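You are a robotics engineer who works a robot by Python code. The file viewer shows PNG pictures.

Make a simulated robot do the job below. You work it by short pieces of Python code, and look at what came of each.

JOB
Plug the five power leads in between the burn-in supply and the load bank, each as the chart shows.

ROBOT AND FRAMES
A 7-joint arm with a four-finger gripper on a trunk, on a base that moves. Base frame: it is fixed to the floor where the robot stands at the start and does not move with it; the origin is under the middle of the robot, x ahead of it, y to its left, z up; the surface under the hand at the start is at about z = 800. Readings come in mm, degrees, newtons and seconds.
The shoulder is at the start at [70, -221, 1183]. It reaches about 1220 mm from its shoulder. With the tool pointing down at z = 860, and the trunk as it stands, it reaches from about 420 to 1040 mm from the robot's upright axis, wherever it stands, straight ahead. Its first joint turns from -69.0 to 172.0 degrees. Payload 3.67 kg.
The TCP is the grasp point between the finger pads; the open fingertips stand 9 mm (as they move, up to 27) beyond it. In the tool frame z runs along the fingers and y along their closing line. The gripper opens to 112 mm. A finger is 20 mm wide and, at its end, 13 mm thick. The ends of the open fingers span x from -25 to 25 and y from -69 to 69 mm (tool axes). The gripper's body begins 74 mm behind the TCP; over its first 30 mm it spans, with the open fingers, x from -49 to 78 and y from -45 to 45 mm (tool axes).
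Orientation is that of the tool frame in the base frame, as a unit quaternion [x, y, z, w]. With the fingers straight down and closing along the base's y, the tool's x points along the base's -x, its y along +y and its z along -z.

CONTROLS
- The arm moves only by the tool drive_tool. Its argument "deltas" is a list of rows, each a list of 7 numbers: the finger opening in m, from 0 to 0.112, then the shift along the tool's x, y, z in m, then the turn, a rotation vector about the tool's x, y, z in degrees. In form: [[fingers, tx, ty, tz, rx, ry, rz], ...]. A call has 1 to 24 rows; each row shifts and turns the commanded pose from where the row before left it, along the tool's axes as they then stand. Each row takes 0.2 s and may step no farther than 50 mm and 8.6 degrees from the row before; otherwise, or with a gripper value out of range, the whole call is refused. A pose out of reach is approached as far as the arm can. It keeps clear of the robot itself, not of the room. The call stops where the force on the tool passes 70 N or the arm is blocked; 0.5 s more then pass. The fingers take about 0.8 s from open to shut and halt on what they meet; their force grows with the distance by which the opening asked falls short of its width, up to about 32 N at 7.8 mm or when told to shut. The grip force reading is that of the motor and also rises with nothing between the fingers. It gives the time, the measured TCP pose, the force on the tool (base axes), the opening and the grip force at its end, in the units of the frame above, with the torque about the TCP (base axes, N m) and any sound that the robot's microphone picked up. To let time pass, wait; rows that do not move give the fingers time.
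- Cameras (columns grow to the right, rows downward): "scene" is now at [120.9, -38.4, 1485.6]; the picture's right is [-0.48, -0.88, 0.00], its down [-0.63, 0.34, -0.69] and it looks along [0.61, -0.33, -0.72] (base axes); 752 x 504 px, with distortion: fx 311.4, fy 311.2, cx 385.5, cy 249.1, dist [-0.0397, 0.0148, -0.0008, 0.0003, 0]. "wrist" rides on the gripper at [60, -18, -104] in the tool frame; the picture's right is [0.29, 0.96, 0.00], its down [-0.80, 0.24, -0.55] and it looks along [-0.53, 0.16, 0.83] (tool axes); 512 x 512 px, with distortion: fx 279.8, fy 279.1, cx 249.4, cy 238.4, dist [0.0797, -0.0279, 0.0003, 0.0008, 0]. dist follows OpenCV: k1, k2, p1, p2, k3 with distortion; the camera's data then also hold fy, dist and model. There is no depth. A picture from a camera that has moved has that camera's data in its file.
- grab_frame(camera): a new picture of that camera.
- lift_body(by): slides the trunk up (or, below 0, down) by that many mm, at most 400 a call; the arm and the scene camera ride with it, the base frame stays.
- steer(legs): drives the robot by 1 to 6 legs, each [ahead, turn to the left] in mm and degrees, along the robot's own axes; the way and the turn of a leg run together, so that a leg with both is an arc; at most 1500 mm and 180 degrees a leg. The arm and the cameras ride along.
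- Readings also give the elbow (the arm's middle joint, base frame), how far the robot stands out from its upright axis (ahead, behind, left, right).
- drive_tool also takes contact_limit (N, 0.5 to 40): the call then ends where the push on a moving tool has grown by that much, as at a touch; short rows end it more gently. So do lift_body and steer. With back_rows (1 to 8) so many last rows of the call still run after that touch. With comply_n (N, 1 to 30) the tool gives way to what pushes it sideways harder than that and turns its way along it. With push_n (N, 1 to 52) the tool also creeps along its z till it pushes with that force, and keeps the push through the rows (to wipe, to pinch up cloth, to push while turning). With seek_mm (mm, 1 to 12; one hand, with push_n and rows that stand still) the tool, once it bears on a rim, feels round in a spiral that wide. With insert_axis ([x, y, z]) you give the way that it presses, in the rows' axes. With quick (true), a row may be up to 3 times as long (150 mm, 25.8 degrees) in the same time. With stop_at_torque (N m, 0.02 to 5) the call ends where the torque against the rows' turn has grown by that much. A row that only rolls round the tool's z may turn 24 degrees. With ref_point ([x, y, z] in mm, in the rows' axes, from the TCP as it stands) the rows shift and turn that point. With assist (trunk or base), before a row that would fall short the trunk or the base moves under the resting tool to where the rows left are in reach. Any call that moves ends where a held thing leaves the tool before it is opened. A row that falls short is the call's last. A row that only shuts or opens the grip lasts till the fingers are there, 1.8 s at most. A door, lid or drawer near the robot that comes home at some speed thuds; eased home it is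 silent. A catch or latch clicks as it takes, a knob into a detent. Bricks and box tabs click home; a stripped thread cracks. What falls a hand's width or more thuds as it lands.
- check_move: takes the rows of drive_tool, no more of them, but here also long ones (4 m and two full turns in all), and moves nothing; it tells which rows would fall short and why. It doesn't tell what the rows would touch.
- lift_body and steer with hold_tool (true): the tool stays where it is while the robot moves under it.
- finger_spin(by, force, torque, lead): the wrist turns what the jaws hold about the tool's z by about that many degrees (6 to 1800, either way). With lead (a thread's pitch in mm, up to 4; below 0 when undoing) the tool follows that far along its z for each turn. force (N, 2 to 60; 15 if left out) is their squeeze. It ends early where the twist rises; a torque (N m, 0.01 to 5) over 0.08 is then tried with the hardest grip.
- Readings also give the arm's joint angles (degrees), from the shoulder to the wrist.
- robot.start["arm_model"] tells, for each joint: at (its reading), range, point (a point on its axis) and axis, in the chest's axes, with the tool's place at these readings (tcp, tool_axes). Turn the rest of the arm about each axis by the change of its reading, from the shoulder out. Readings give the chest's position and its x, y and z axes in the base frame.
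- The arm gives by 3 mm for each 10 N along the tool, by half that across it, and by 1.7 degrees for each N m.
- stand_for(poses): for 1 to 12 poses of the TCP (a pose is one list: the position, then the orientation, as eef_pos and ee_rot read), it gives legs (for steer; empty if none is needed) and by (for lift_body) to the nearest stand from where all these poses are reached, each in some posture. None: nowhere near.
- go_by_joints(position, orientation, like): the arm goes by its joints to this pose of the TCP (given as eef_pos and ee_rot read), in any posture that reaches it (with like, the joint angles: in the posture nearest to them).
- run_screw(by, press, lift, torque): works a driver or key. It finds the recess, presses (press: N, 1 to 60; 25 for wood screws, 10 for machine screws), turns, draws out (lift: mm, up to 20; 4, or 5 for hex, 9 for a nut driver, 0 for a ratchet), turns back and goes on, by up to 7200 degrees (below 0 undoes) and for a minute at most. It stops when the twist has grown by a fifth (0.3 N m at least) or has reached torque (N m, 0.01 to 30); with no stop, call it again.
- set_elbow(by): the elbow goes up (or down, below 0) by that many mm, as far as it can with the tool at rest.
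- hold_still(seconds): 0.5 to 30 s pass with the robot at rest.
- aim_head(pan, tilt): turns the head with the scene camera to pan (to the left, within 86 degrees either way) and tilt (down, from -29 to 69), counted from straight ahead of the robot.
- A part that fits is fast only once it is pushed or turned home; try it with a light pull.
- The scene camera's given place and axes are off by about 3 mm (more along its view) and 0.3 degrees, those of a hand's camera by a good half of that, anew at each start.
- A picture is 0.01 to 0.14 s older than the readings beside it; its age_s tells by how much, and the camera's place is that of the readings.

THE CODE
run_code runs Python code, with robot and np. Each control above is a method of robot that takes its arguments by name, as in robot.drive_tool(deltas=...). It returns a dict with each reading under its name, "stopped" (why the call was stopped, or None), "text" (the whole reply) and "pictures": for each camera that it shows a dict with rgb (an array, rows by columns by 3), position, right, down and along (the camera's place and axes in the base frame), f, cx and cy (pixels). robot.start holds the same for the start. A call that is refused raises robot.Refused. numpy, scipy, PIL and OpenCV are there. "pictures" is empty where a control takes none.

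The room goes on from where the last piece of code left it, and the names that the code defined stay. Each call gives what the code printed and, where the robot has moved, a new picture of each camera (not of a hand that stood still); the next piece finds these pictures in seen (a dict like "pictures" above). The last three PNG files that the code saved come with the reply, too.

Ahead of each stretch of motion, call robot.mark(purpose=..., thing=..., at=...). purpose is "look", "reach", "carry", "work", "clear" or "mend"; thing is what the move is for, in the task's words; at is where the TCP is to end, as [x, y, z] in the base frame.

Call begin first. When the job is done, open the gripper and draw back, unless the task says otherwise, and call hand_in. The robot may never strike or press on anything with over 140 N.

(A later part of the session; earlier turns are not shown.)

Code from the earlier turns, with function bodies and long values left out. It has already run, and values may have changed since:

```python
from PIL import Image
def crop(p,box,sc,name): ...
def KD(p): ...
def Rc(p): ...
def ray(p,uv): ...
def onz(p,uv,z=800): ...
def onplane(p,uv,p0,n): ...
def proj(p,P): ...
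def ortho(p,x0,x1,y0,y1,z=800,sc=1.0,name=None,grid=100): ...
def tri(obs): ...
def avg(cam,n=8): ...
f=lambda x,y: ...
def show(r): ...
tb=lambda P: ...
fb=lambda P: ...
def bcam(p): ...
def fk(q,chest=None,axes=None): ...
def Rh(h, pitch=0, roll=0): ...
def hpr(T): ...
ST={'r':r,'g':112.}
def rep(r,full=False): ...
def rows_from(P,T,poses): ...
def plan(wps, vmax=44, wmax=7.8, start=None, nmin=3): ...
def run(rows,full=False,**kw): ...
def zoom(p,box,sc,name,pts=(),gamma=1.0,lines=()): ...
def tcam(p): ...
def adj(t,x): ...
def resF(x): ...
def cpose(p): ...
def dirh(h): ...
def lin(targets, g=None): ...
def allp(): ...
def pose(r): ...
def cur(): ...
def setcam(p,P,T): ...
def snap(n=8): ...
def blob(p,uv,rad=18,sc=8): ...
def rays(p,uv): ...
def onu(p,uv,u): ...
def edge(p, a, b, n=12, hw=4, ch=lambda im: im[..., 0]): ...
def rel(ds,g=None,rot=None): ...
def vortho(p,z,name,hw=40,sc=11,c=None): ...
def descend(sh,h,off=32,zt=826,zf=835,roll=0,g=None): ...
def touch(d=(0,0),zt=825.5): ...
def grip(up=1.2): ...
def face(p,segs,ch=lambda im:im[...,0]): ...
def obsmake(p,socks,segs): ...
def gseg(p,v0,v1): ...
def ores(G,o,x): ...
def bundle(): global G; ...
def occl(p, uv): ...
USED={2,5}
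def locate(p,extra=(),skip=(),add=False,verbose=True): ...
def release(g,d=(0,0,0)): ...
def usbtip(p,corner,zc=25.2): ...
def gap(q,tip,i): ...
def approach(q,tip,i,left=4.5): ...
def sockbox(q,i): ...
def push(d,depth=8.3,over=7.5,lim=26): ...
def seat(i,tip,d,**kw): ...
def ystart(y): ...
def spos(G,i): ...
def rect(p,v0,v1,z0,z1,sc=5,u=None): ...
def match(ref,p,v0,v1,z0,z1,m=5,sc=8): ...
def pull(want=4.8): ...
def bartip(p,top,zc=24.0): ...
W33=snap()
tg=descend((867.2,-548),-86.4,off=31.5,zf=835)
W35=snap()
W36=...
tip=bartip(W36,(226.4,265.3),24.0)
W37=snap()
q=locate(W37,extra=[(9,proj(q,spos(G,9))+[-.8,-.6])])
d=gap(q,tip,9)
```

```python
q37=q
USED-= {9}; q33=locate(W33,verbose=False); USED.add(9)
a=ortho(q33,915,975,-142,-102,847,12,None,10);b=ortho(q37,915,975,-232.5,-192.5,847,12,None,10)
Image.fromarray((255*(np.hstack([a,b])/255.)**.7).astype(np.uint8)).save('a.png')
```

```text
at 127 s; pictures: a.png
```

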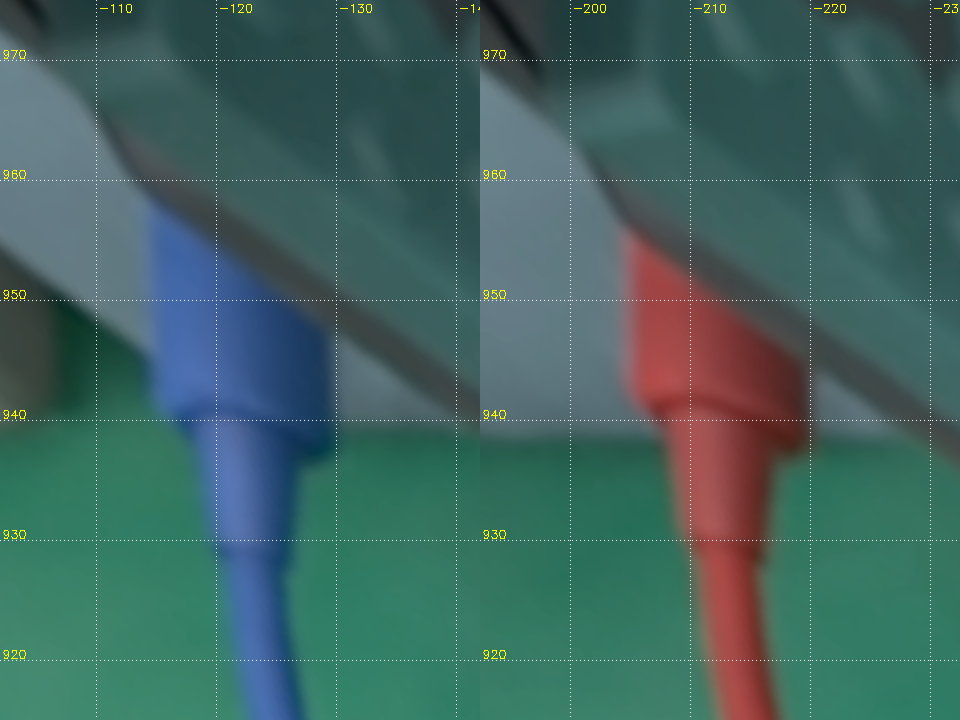

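```python
robot.mark(purpose="clear",thing="white lead's barrel plug",at=list(fb([924,-308,908])))
release(23,(1,-.4,-1))
robot.mark(purpose="reach",thing="orange lead's flat plug",at=list(fb([631,-541,829])))
rows,Y=plan([[924,-308,908,0,0,0,24],[870,-450,945,-35,0,0,24],[720,-530,925,-72,0,0,24],[631,-538,866,-89,0,0,24]],vmax=48)
print(len(rows),robot.check_move(deltas=rows)['text']);run(rows,True)
W38=snap(); vortho(W38,808.5,'b.png',hw=45,sc=10)
S12=bcam(avg('scene',6));ortho(S12,450,1200,-800,500,803,1.1,'a.png')
```

```text
t 127.5 P [ 933.84 -301.81  871.7 ] hpr [-0.14 -0.33 -0.39] F [-0.28 -0.1  -0.7 ] M [0.01 0.01 0.01] w 22.6 0.0 stop None
   > joints allow a turn about the tool's z of: [230.0, -210.0]
15 every row is in reach
t 130.9 P [ 628.58 -540.96  865.9 ] hpr [-89.     0.41   0.11] F [-0.54 -0.29  0.6 ] M [-0.   -0.02  0.02] w 22.6 0.0 stop None
   > joints allow a turn about the tool's z of: [200.0, -290.0]
   q [137.3, 53.7, -42.5, 113.7, 34.9, -2.6, 8.3] elbow [ 599.74 -488.52 1567.1 ] chest [125.4, -5.5, 1374.3]
at 131 s; pictures: scene, wrist, b.png, a.png
```

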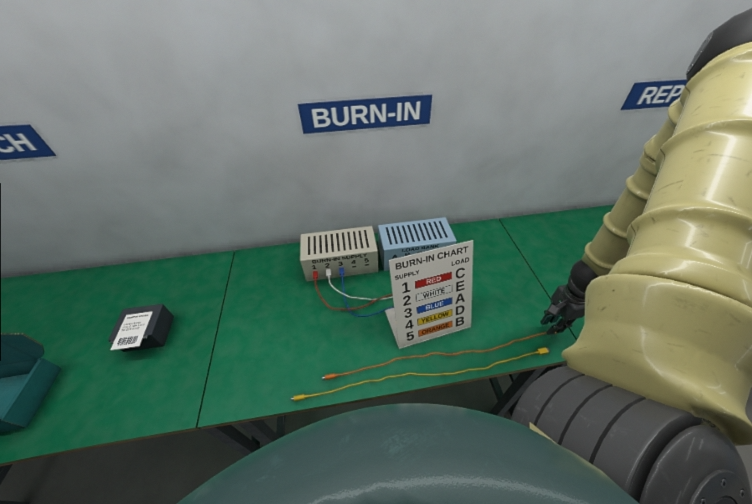

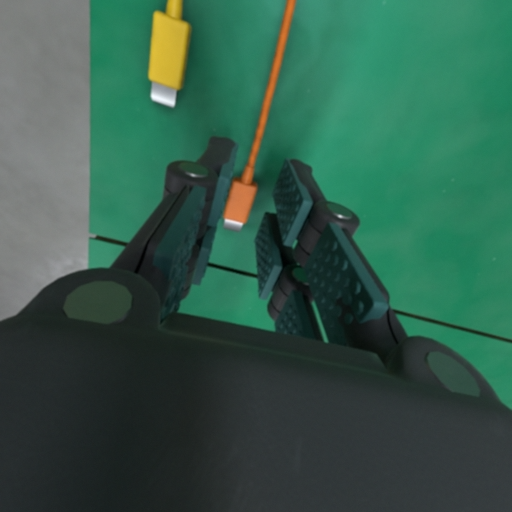

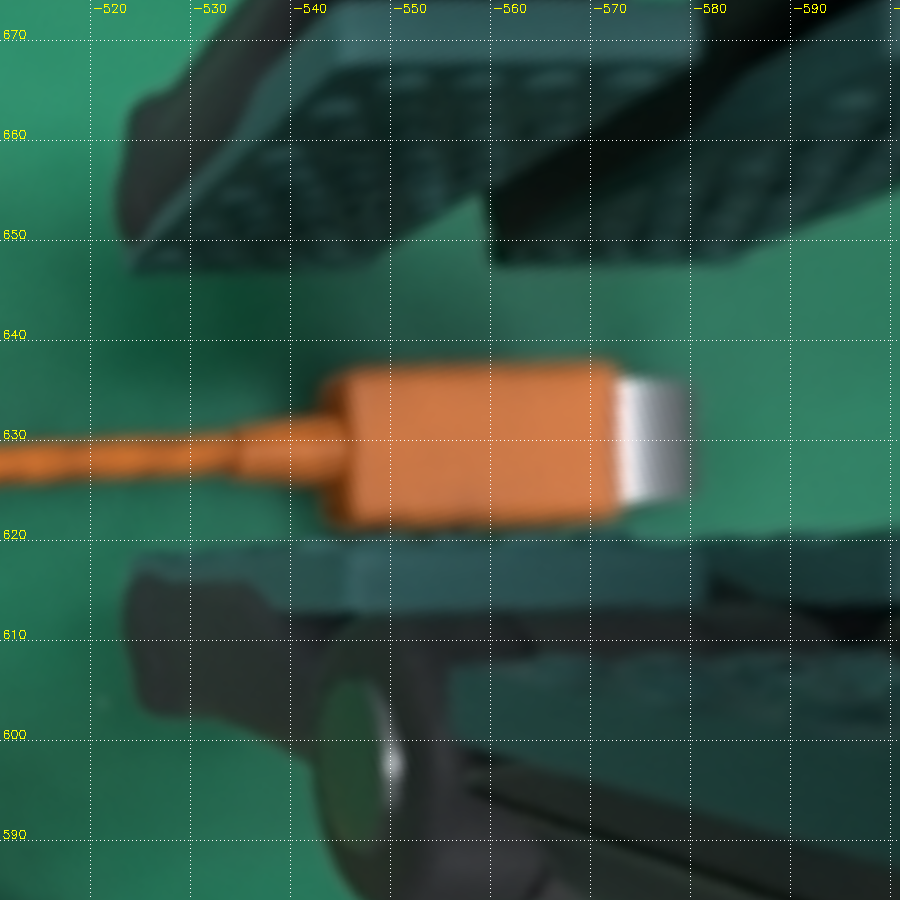

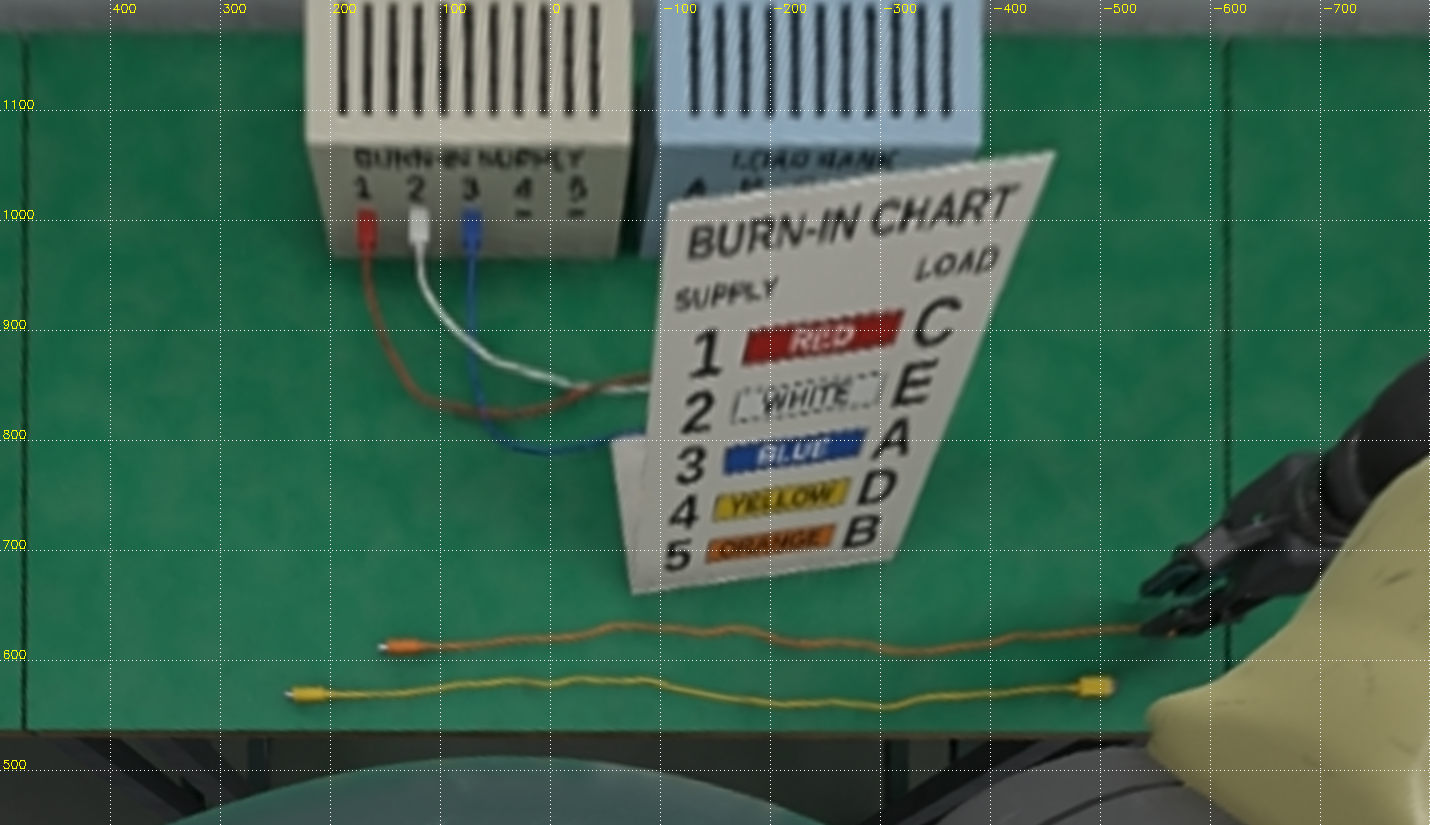

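```python
print('yellow',onz(W38,(166,86),808.5),onz(W38,(172,17),808.5))
tg=descend((629.9,-572.8),-89.2,off=31.3,zf=835)
touch((0,0),823.5)
grip(1.2)
W39=snap(); zoom(W39,(200,170,280,280),8,'b.png',gamma=.8)
rows,Y=plan([[635,-532,880,-88,0,0,0],[655,-350,1015,-70,0,0,0],[660,-50,1035,-50,0,0,0],[712,135,985,-30,0,0,0],[828,105,930,-12,0,0,0],[905,-21.3,873,0,0,0,0]],vmax=49,start=(np.r_[tg[:2],828.7],cur()[1]))
print(len(rows),robot.check_move(deltas=rows[:24])['text'])
```

```text
yellow [ 576.35 -509.08  808.5 ] [ 575.24 -481.74  808.5 ]
t 132.5 P [ 629.7 -537.1  835.2] hpr [-88.96  -0.07  -0.  ] F [-0.16 -0.16  0.3 ] M [-0.01 -0.   -0.01] w 22.6 0.1 stop None
   > joints allow a turn about the tool's z of: [290.0, -290.0]
t 133.8 P [ 629.17 -538.65  827.4 ] hpr [-88.97  -0.11  -0.01] F [-0.16  0.16  0.1 ] M [-0.03 -0.05 -0.03] w 22.6 0.0 stop stopped in row 4: the force on the tool changed by as much as was asked; the commanded pose now lies on the row's line, as far along as the tool got
   > joints allow a turn about the tool's z of: [290.0, -360.0]
   > stopped in row 4: the force on the tool changed by as much as was asked; the commanded pose now lies on the row's line, as far along as the tool got
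t 134.9 P [ 630.15 -537.48  827.8 ] hpr [-89.    -0.09  -0.12] F [ 0.57 -0.44 -0.4 ] M [0.01 0.07 0.03] w 16.0 31.9 stop None
   > joints allow a turn about the tool's z of: [290.0, -290.0]
25 every row is in reach
at 135 s; pictures: scene, wrist, b.png
```

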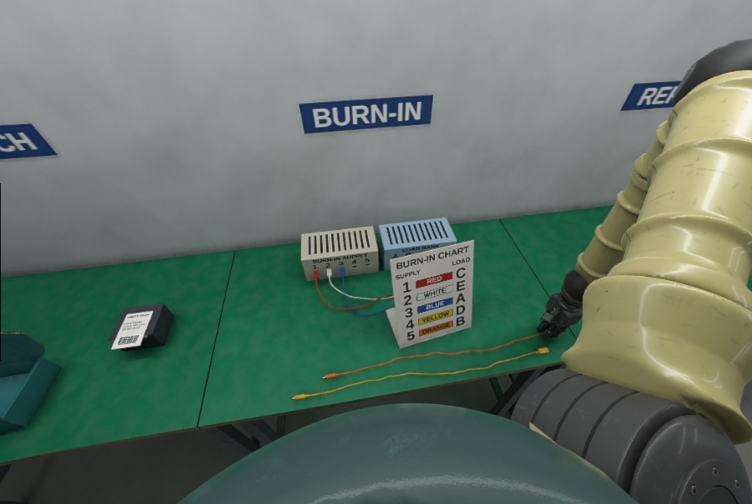

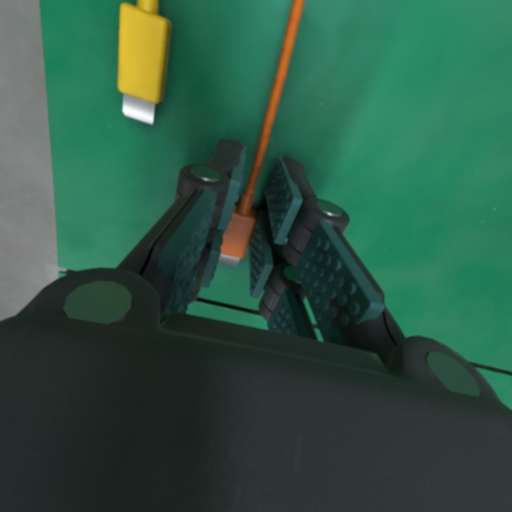

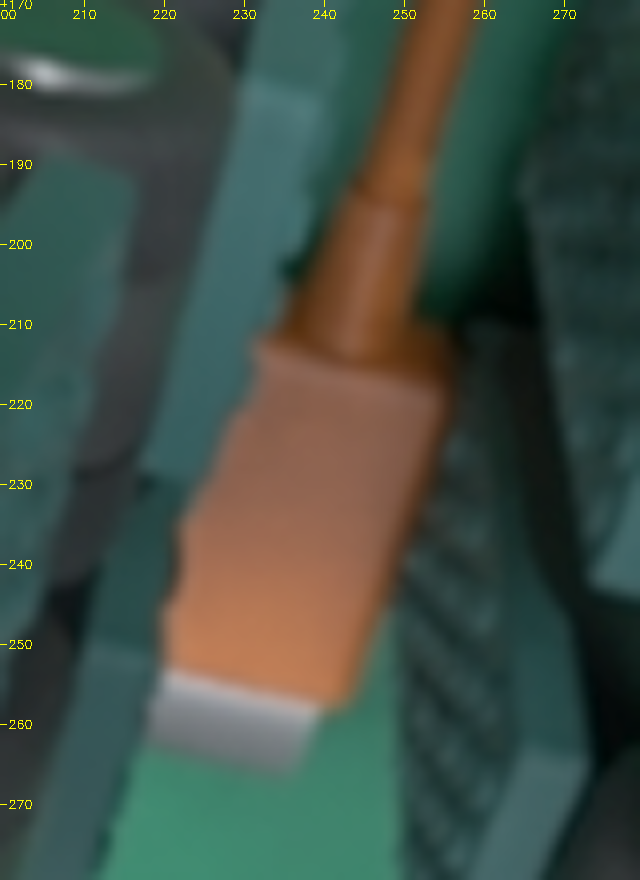

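```python
robot.mark(purpose="carry",thing="orange lead's flat plug round the chart to supply socket 5",at=list(fb([922,-21,872])))
rows,Y=plan([[635,-528,878,-88,0,0,0],[655,-350,1000,-70,0,0,0],[660,-50,1020,-50,0,0,0],[715,125,980,-30,0,0,0],[825,100,930,-12,0,0,0],[903,-21.3,874,0,0,0,0]],vmax=49.7)
print(len(rows));run(rows,True)
W40=snap(); 
S13=bcam(avg('scene',6));ortho(S13,450,1200,-800,500,803,1.1,'b.png')
q=locate(W40);zoom(W40,(190,200,270,310),9,'a.png',gamma=.7,lines=sockbox(q,4))
```

```text
24
t 140.5 P [902.63 -28.17 872.6 ] hpr [-0.24 -0.08  0.02] F [-0.16 -0.16 -0.1 ] M [0.01 0.01 0.01] w 16.2 32.2 stop None
   > joints allow a turn about the tool's z of: [210.0, -240.0]
   q [113.0, 2.5, -7.5, 97.5, 21.0, -16.6, -6.8] elbow [ 733.67  -18.03 1542.6 ] chest [124.8, -0.4, 1374.1]
  located [902.5  -28.17 872.5 ] [-0.2  -0.08 -0.01] corr [-0.13 -0.   -0.1  -0.03  0.    0.04] n 0 [5, 6] maxres 0.62
at 141 s; pictures: scene, wrist, b.png, a.png
```

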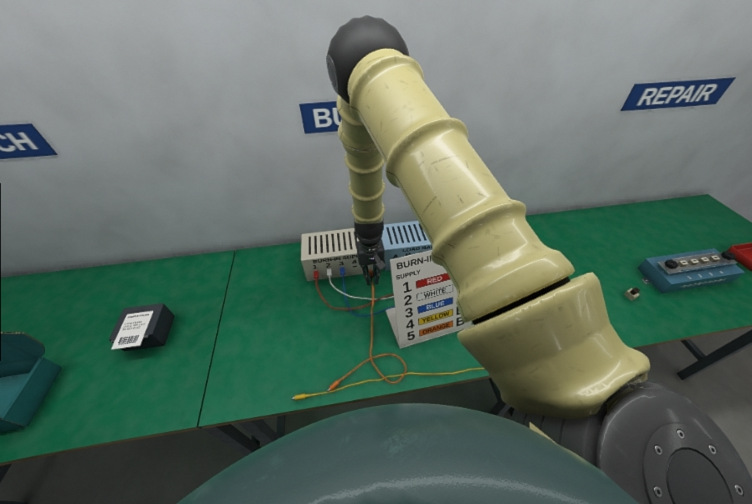

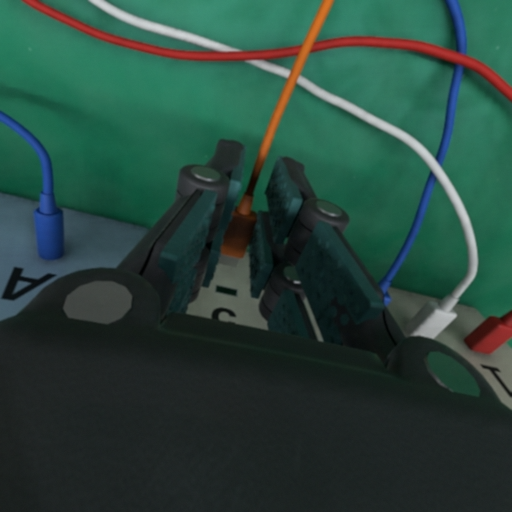

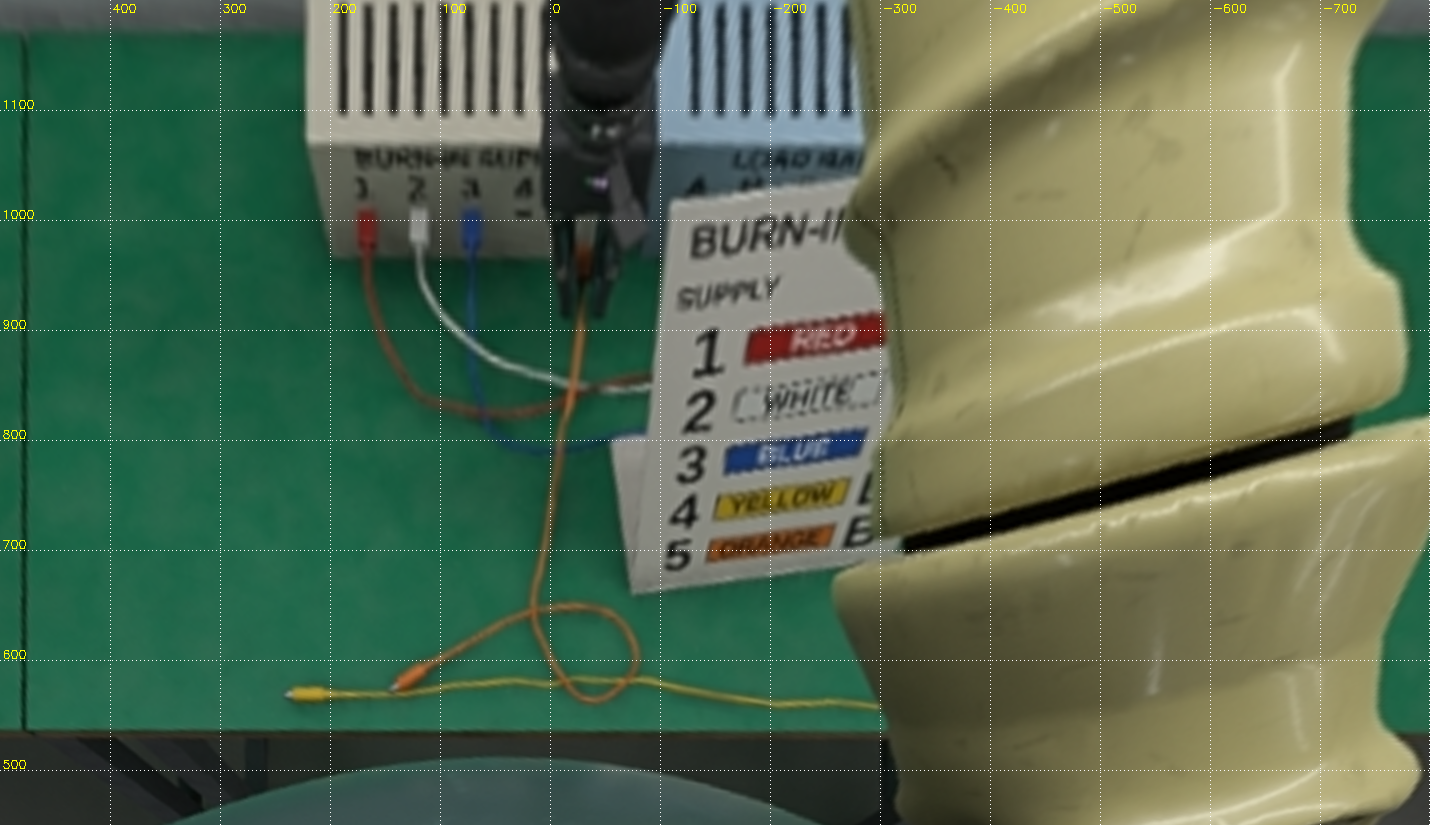

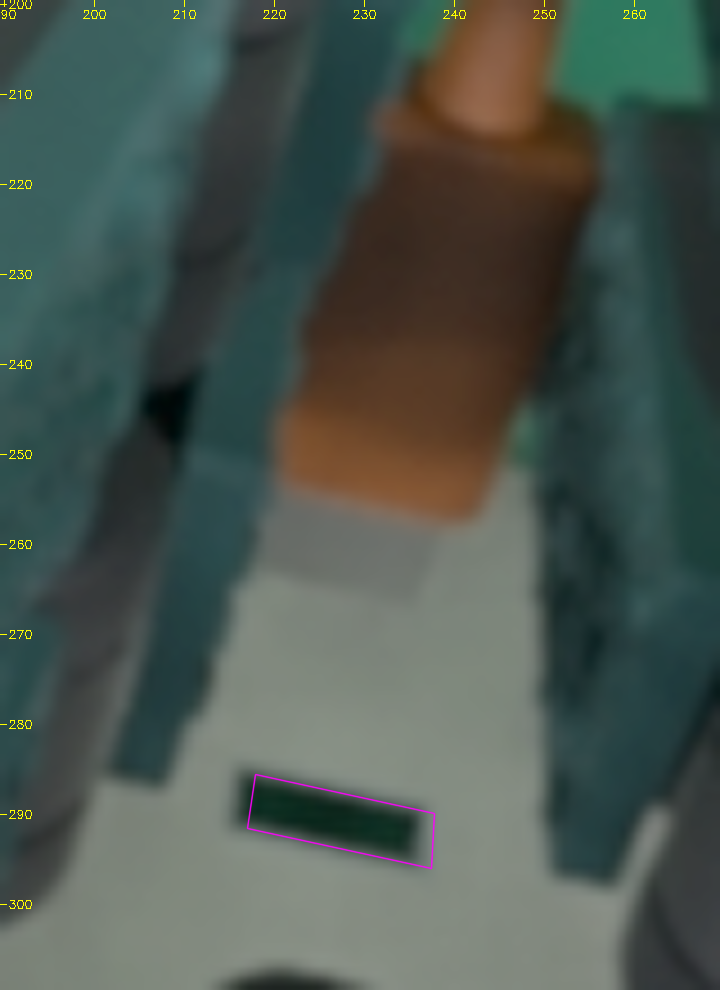

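```python
c,_=blob(W40,(226,290.5),16)
q40=q=locate(W40,extra=[(4,c)])
tip=usbtip(W40,(235.6,267.0));gap(q,tip,4)
robot.mark(purpose="work",thing="orange lead's flat plug into supply socket 5",at=list(fb([934,-21,872])))
approach(q,tip,4,5.5)
W41=snap(); q=locate(W41,extra=[match(q40,W41,-132,-112,857,868)]); d=gap(q,tip,4)
zoom(W41,(200,235,260,295),12,'a.png',gamma=.6,lines=sockbox(q,4))
a=ortho(q,915,975,-142,-102,847,12,None,10);Image.fromarray((255*(a/255.)**.7).astype(np.uint8)).save('b.png')
```

```text
located [902.46 -27.1  872.56] [-0.19 -0.08 -0.  ] corr [-0.17  1.07 -0.04 -0.02  0.    0.04] n 1 [5, 6] maxres 0.61
tip in tool [-42.86   0.19  25.2 ]
to socket [22.31  5.76 -0.43] hpr [-0.19 -0.08 -0.  ]
t 141.5 P [919.55 -18.89 871.3 ] hpr [-0.15  0.03 -0.08] F [0.38 0.13 0.3 ] M [-0.01 -0.   -0.03] w 16.2 31.8 stop None
   > joints allow a turn about the tool's z of: [210.0, -230.0]
  match 0.64 [ 0.    0.88 -0.5 ]
  located [919.5  -19.59 871.98] [-0.21  0.03 -0.06] corr [-0.05 -0.71  0.68  0.02  0.   -0.06] n 1 [5, 4] maxres 3.69
to socket [ 5.32 -1.72  0.23] hpr [-0.21  0.03 -0.06]
at 142 s; pictures: scene, wrist, a.png, b.png
```

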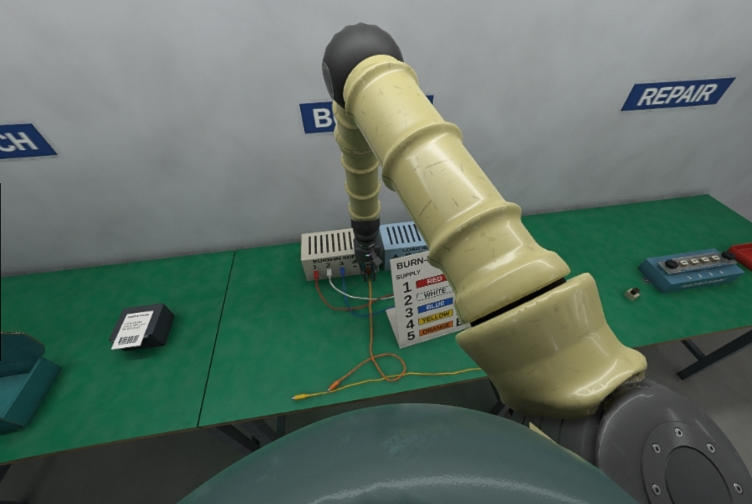

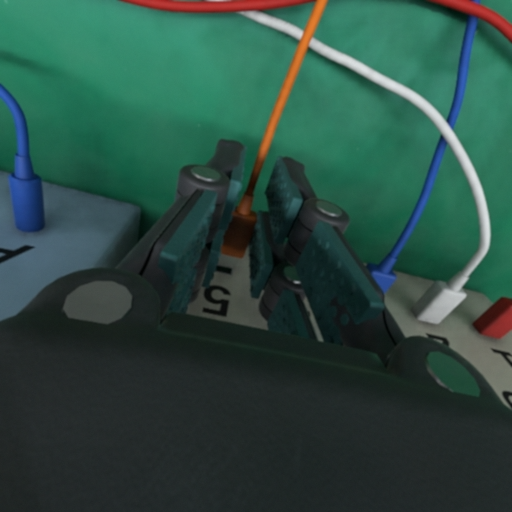

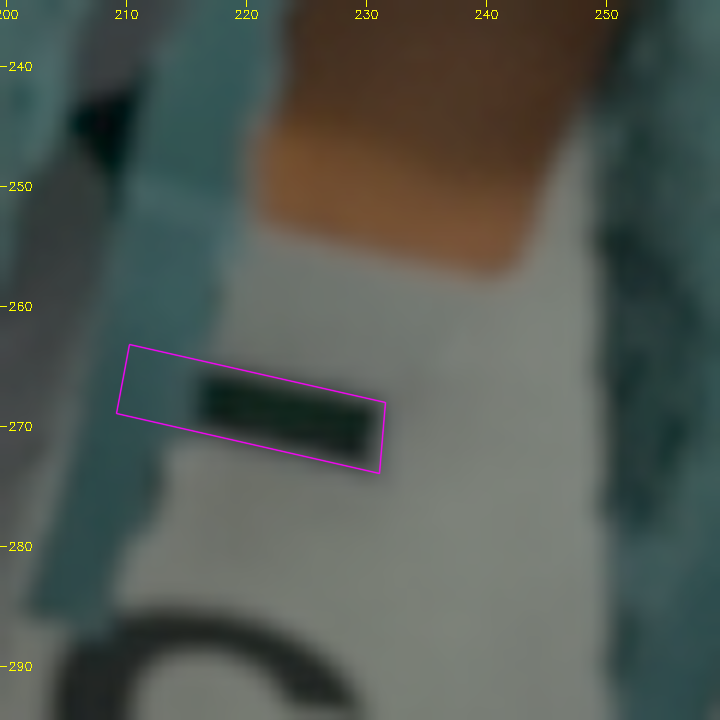

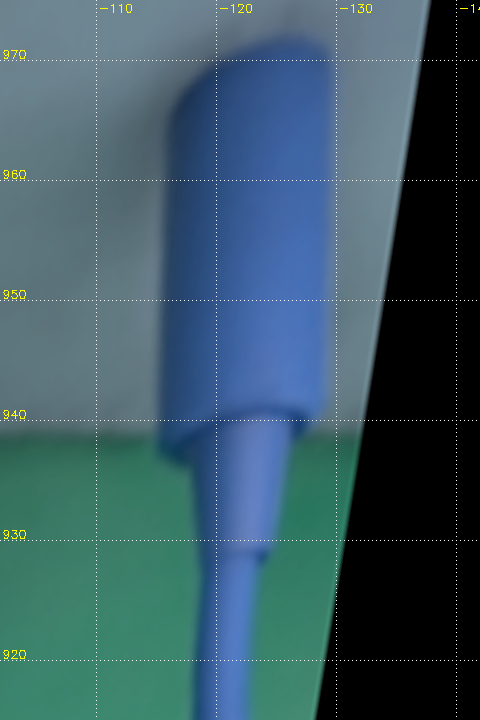

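```python
q=locate(W41,extra=[(spos(G,4)+[0,6.6,0],np.array([230.6,270.8])),match(q40,W41,-120,-111,855,864,m=3)]); d=gap(q,tip,4)
if abs(d[2])<1.2 and abs(d[1]+2.1)<.6: seat(4,tip,d)
```

```text
match 1.0 [ 0.    0.25 -0.25]
  located [919.68 -19.08 871.64] [-0.21  0.03 -0.04] corr [ 0.13 -0.19  0.34  0.04 -0.   -0.06] n 2 [5, 4] maxres 3.63
to socket [ 5.14 -2.24  0.57] hpr [-0.21  0.03 -0.04]
t 143.8 P [932.81 -20.33 873.6 ] hpr [ 0.18  1.12 -0.15] F [-5.09  0.4   4.2 ] M [ 0.01 -0.05  0.01] w 16.2 31.7 stop stopped in row 8: the force on the tool changed by as much as was asked; the commanded pose now lies on the row's line, as far along as the tool got
   > joints allow a turn about the tool's z of: [210.0, -230.0]
   > heard: snap
   > stopped in row 8: the force on the tool changed by as much as was asked; the commanded pose now lies on the row's line, as far along as the tool got
to socket [-7.58 -1.19 -0.54] hpr [ 0.12  1.12 -0.12]
t 144.7 P [932.49 -20.34 873.2 ] hpr [ 0.1   0.58 -0.17] F [ 3.   -0.15  4.2 ] M [-0.   -0.21 -0.03] w 16.2 31.7 stop None
   > mean force: [2.08, -0.69, 4.16]
   > joints allow a turn about the tool's z of: [210.0, -230.0]
to socket [-7.52 -1.14 -0.57] hpr [ 0.07  0.58 -0.16]
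at 145 s; pictures: scene, wrist, a.png
```

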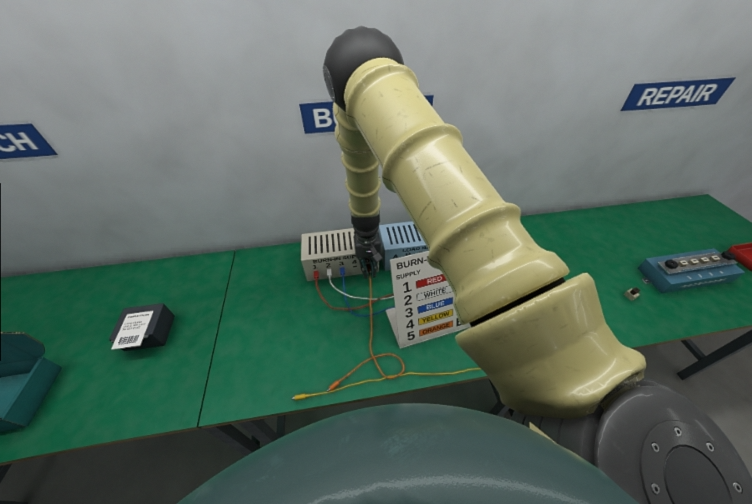

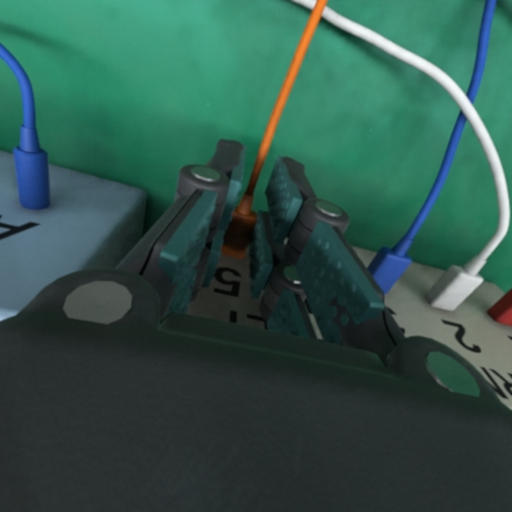

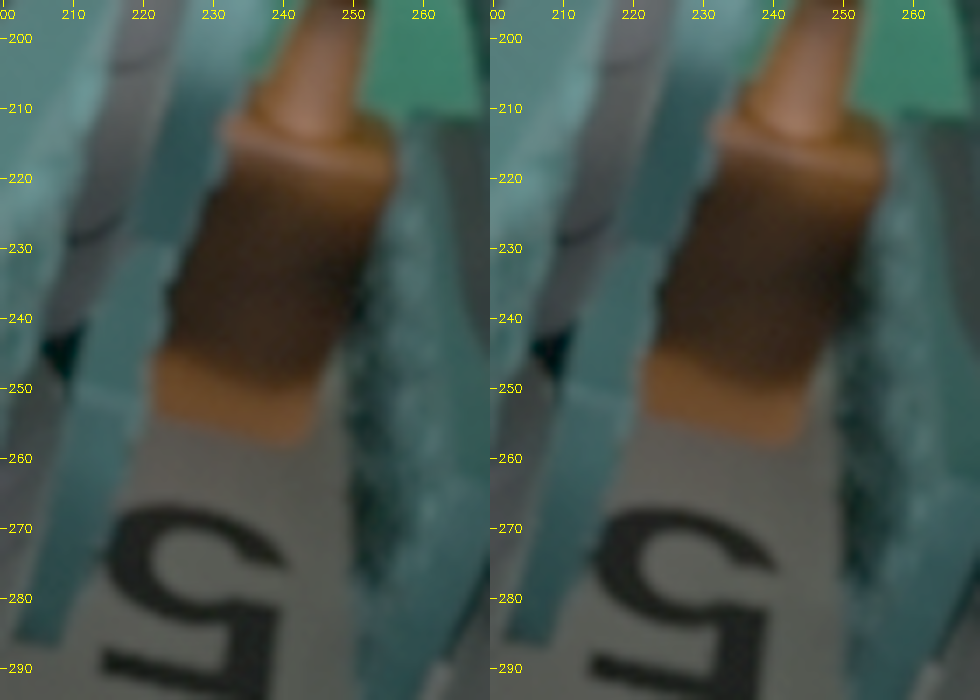

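```python
S14=bcam(avg('scene',8));ortho(S14,500,850,-200,300,805,2.6,'a.png',50)
c=onz(S14,(335,385.5),806);print(c)
robot.mark(purpose="clear",thing="orange lead's flat plug",at=list(fb([922,-17,905])))
release(24,(1,0,1))
robot.mark(purpose="reach",thing="orange lead's barrel plug",at=list(fb([598,110,829])))
rows,Y=plan([[922,-17,905,2,0,0,24],[800,80,935,50,0,0,23],[660,110,905,102,0,0,23],[598,108,866,124,0,0,23]],vmax=48,wmax=8.4)
print(len(rows),robot.check_move(deltas=rows)['text']);run(rows,True)
W42=snap(); vortho(W42,806,'b.png',hw=50,sc=9)
```

```text
[581.19 123.24 806.  ]
t 145.5 P [930.82 -21.95 872.9 ] hpr [ 0.13  1.08 -0.08] F [ 0.06 -0.19 -0.4 ] M [-0.01  0.03 -0.02] w 24.0 0.1 stop None
   > joints allow a turn about the tool's z of: [210.0, -230.0]
18 every row is in reach
t 151.1 P [596.67 108.16 865.7 ] hpr [124.14   0.21   0.28] F [-0.41 -0.03 -0.1 ] M [0.   0.   0.01] w 24.0 0.1 stop None
   > joints allow a turn about the tool's z of: [180.0, -240.0]
   q [112.3, 1.9, 19.1, 126.9, -124.0, -22.7, 26.2] elbow [ 726.56    4.05 1539.2 ] chest [127.0, -0.3, 1373.2]
at 151 s; pictures: scene, wrist, a.png, b.png
```

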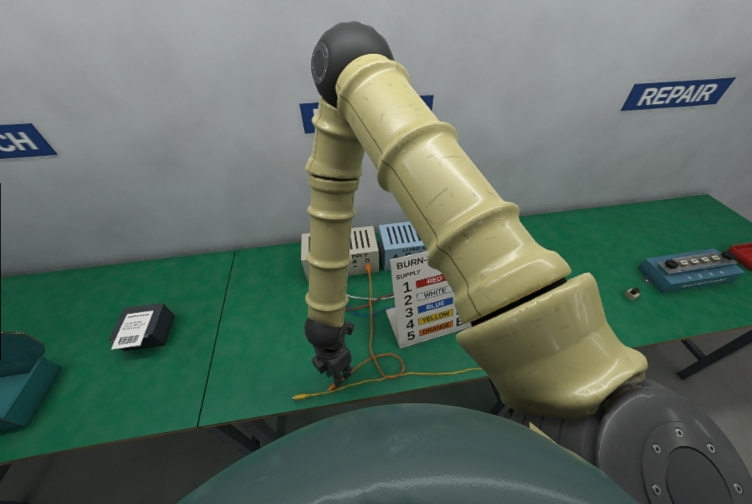

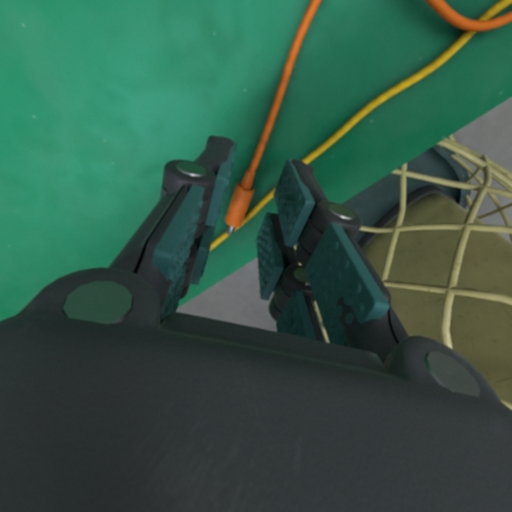

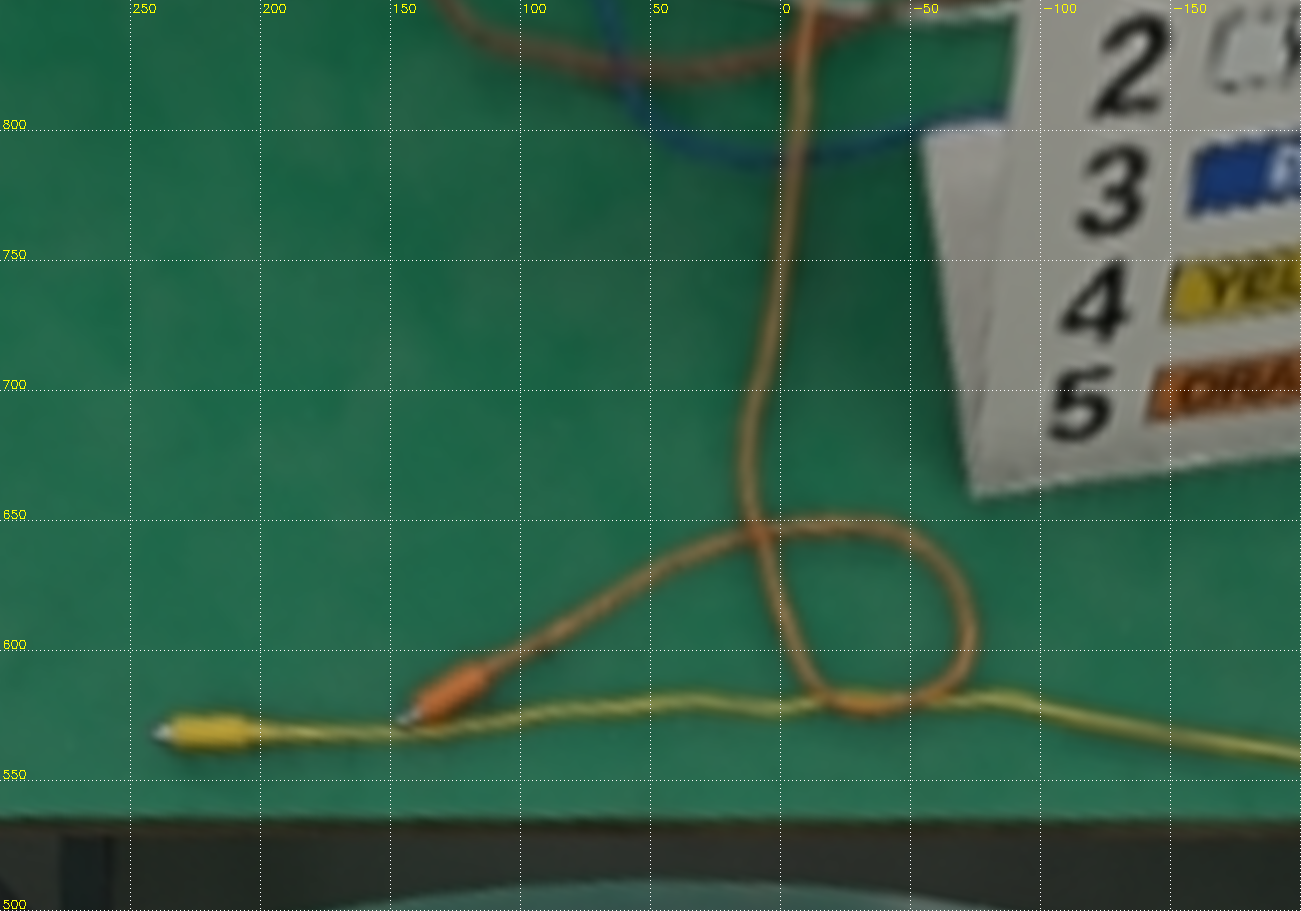

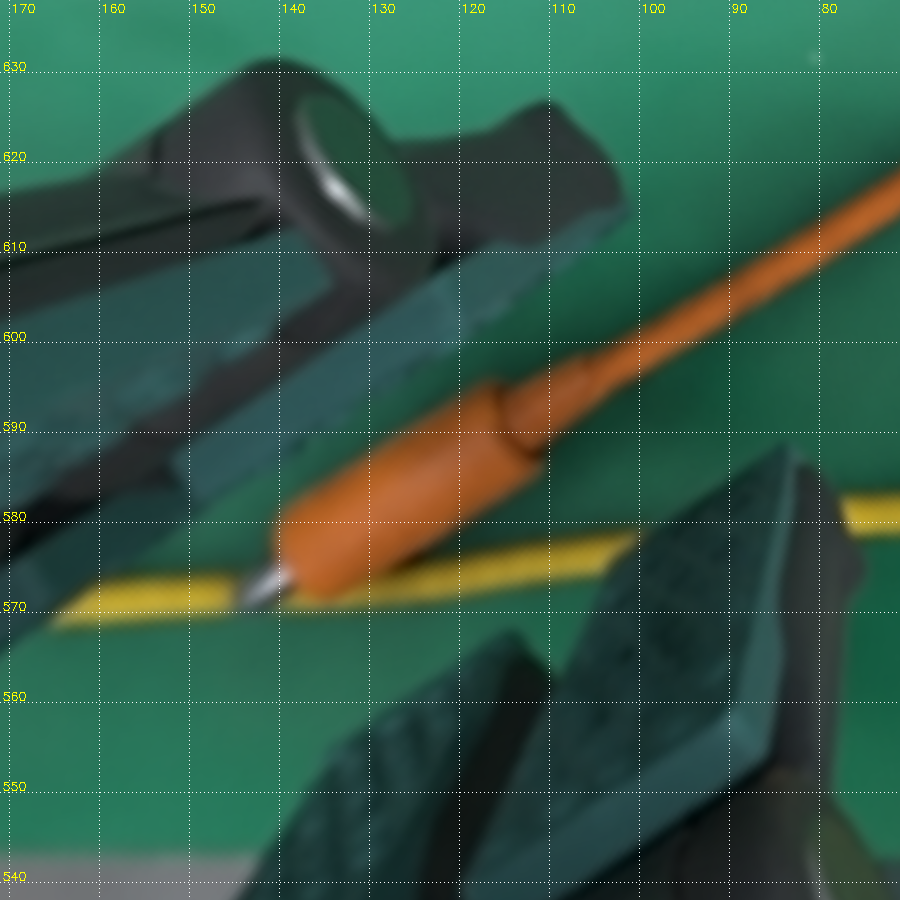

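```python
tg=descend((576.3,136.5),122.6,off=31.5+23,zf=835,g=20)
touch((0,0),823.5)
e=dirh(122.6)
run(rel([e*6+[0,0,1.1],e*16+[0,0,1.1],e*23+[0,0,1.1]]))
W43=snap(); vortho(W43,806,'b.png',hw=45,sc=10)
```

```text
t 152.4 P [605.92  89.44 835.5 ] hpr [122.6   -0.23  -0.04] F [-1.14 -0.07  0.  ] M [ 0.01 -0.02 -0.02] w 19.8 0.0 stop None
   > joints allow a turn about the tool's z of: [190.0, -240.0]
t 153.6 P [606.17  90.57 829.5 ] hpr [122.54  -0.37   0.01] F [ 0.35 -0.41  2.  ] M [0.04 0.03 0.  ] w 19.8 0.0 stop stopped in row 3: the force on the tool changed by as much as was asked; the commanded pose now lies on the row's line, as far along as the tool got
   > joints allow a turn about the tool's z of: [190.0, -240.0]
   > stopped in row 3: the force on the tool changed by as much as was asked; the commanded pose now lies on the row's line, as far along as the tool got
t 154.5 P [594.64 107.9  830.7 ] hpr [122.7   -0.13   0.06] F [ 0.95 -1.89  1.6 ] M [-0.07  0.04  0.06] w 19.8 0.8 stop None
   > joints allow a turn about the tool's z of: [180.0, -240.0]
at 155 s; pictures: scene, wrist, b.png
```

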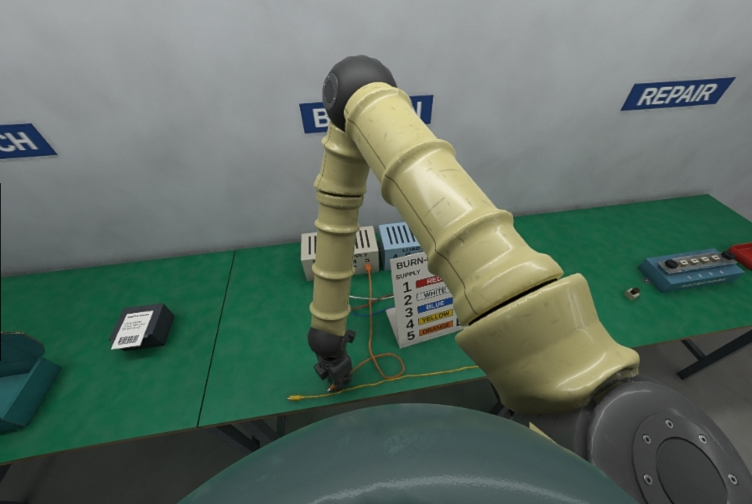

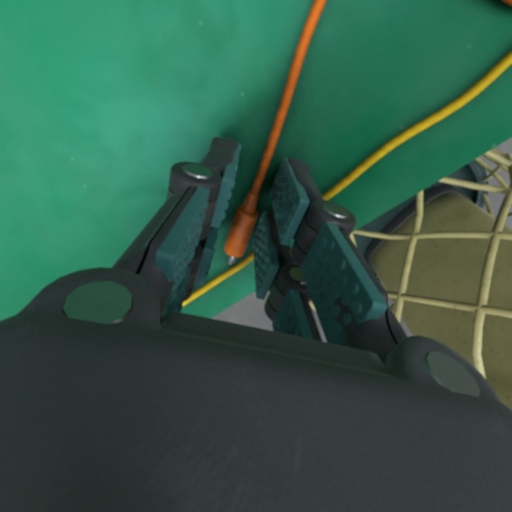

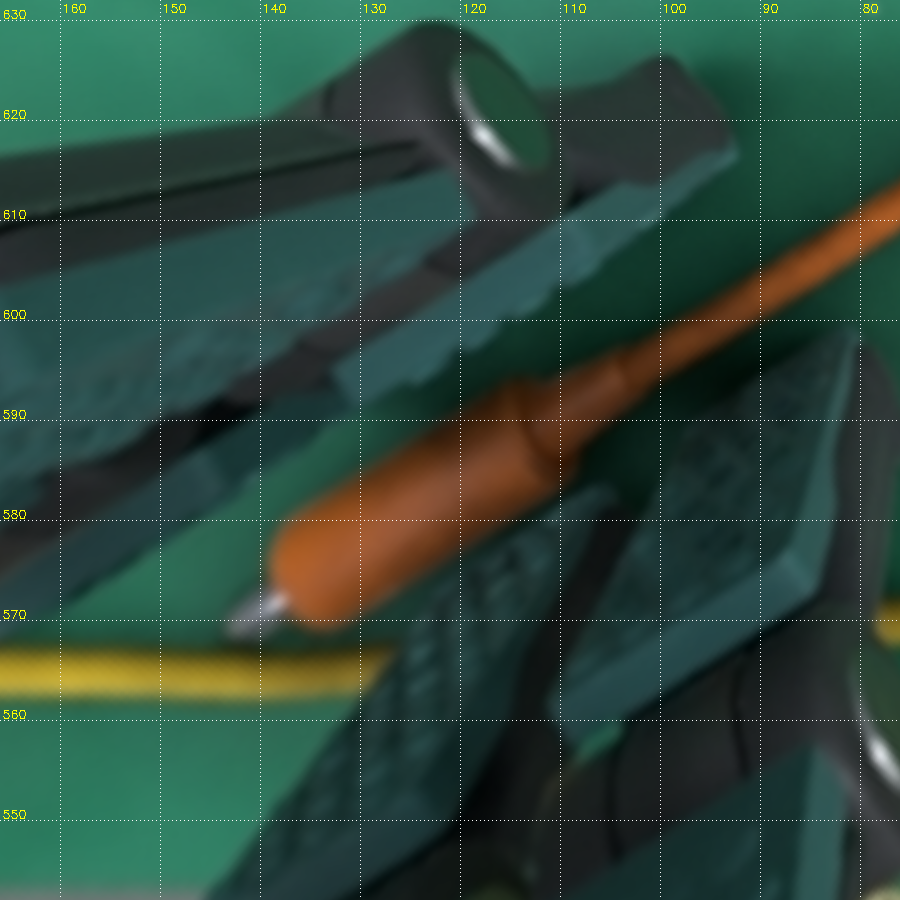

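```python
run(rel([-e*.5+[0,0,.3]]+[-e*1.5+[0,0,z] for z in (-1.5,-3.2,-5)],g=15),contact_limit=3)
grip(1.3)
W44=snap(); zoom(W44,(200,170,280,280),8,'b.png',gamma=.8)
```

```text
t 156.3 P [594.7  108.35 826.9 ] hpr [122.71  -0.26   0.08] F [ 0.79 -0.16  2.3 ] M [ 0.04  0.04 -0.03] w 15.1 0.0 stop stopped in row 4: the force on the tool changed by as much as was asked; the commanded pose now lies on the row's line, as far along as the tool got
   > joints allow a turn about the tool's z of: [230.0, -240.0]
   > stopped in row 4: the force on the tool changed by as much as was asked; the commanded pose now lies on the row's line, as far along as the tool got
t 157.4 P [594.8  109.64 827.3 ] hpr [122.72  -0.2    0.18] F [-0.16  0.16 -0.4 ] M [-0.03  0.01  0.  ] w 11.8 31.9 stop None
   > joints allow a turn about the tool's z of: [180.0, -240.0]
at 157 s; pictures: scene, wrist, b.png
```

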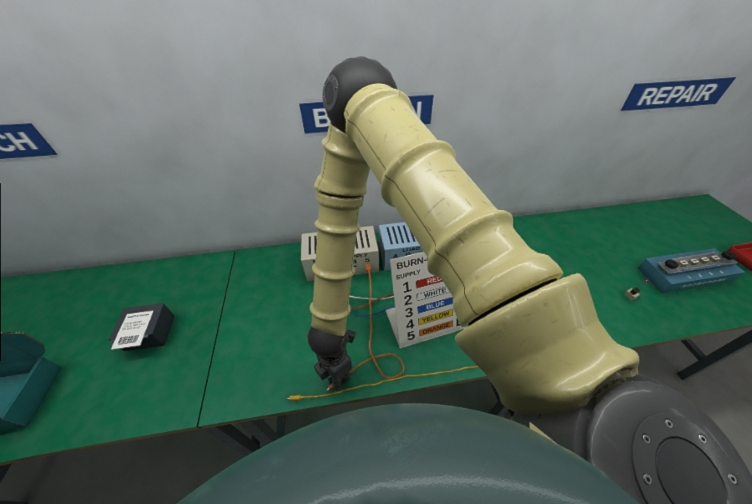

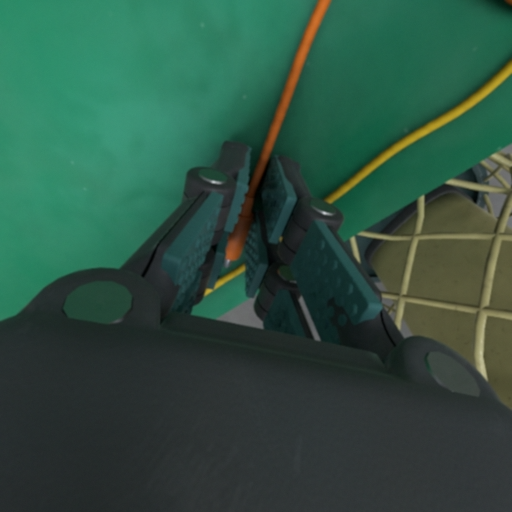

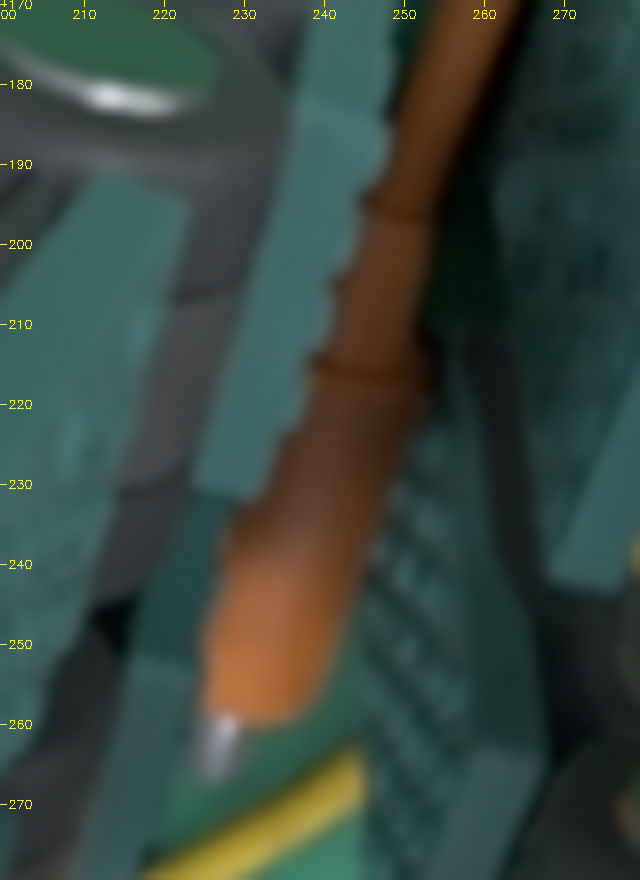

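```python
robot.mark(purpose="carry",thing="orange lead's barrel plug to load socket B",at=list(fb([920,-167,871])))
rows,Y=plan([[604,108,868,118,0,0,0],[775,112,920,68,0,0,0],[882,25,930,28,0,0,0],[898,-115,900,3,0,0,0],[905,-167,873,0,0,0,0]],vmax=46,wmax=8.4)
print(len(rows),robot.check_move(deltas=rows[:24])['text']);run(rows,True)
W45=snap(); 
S15=bcam(avg('scene',6));ortho(S15,450,1200,-800,500,803,1.1,'b.png')
q=locate(W45);zoom(W45,(190,200,270,310),9,'a.png',gamma=.7,lines=sockbox(q,6))
```

```text
19 every row is in reach
t 161.6 P [ 906.99 -169.99  873.6 ] hpr [ 0.12 -0.16  0.33] F [ 0.06 -0.19 -0.1 ] M [ 0.04 -0.03  0.  ] w 11.8 31.4 stop None
   > joints allow a turn about the tool's z of: [230.0, -230.0]
   q [115.9, 31.8, 3.6, 98.9, -50.9, -21.2, 39.5] elbow [ 736.41 -277.3  1534.9 ] chest [126.4, -1.0, 1374.0]
  sock 3 [482.21 342.66] [12.66  5.37] True
  sock 8 [ 65.9  249.57] [6.35 6.1 ] True
  located [ 906.13 -170.26  874.2 ] [ 0.14 -0.17  0.33] corr [-0.86 -0.28  0.6  -0.   -0.01  0.03] n 2 [6, 7] maxres 0.69
at 162 s; pictures: scene, wrist, b.png, a.png
```

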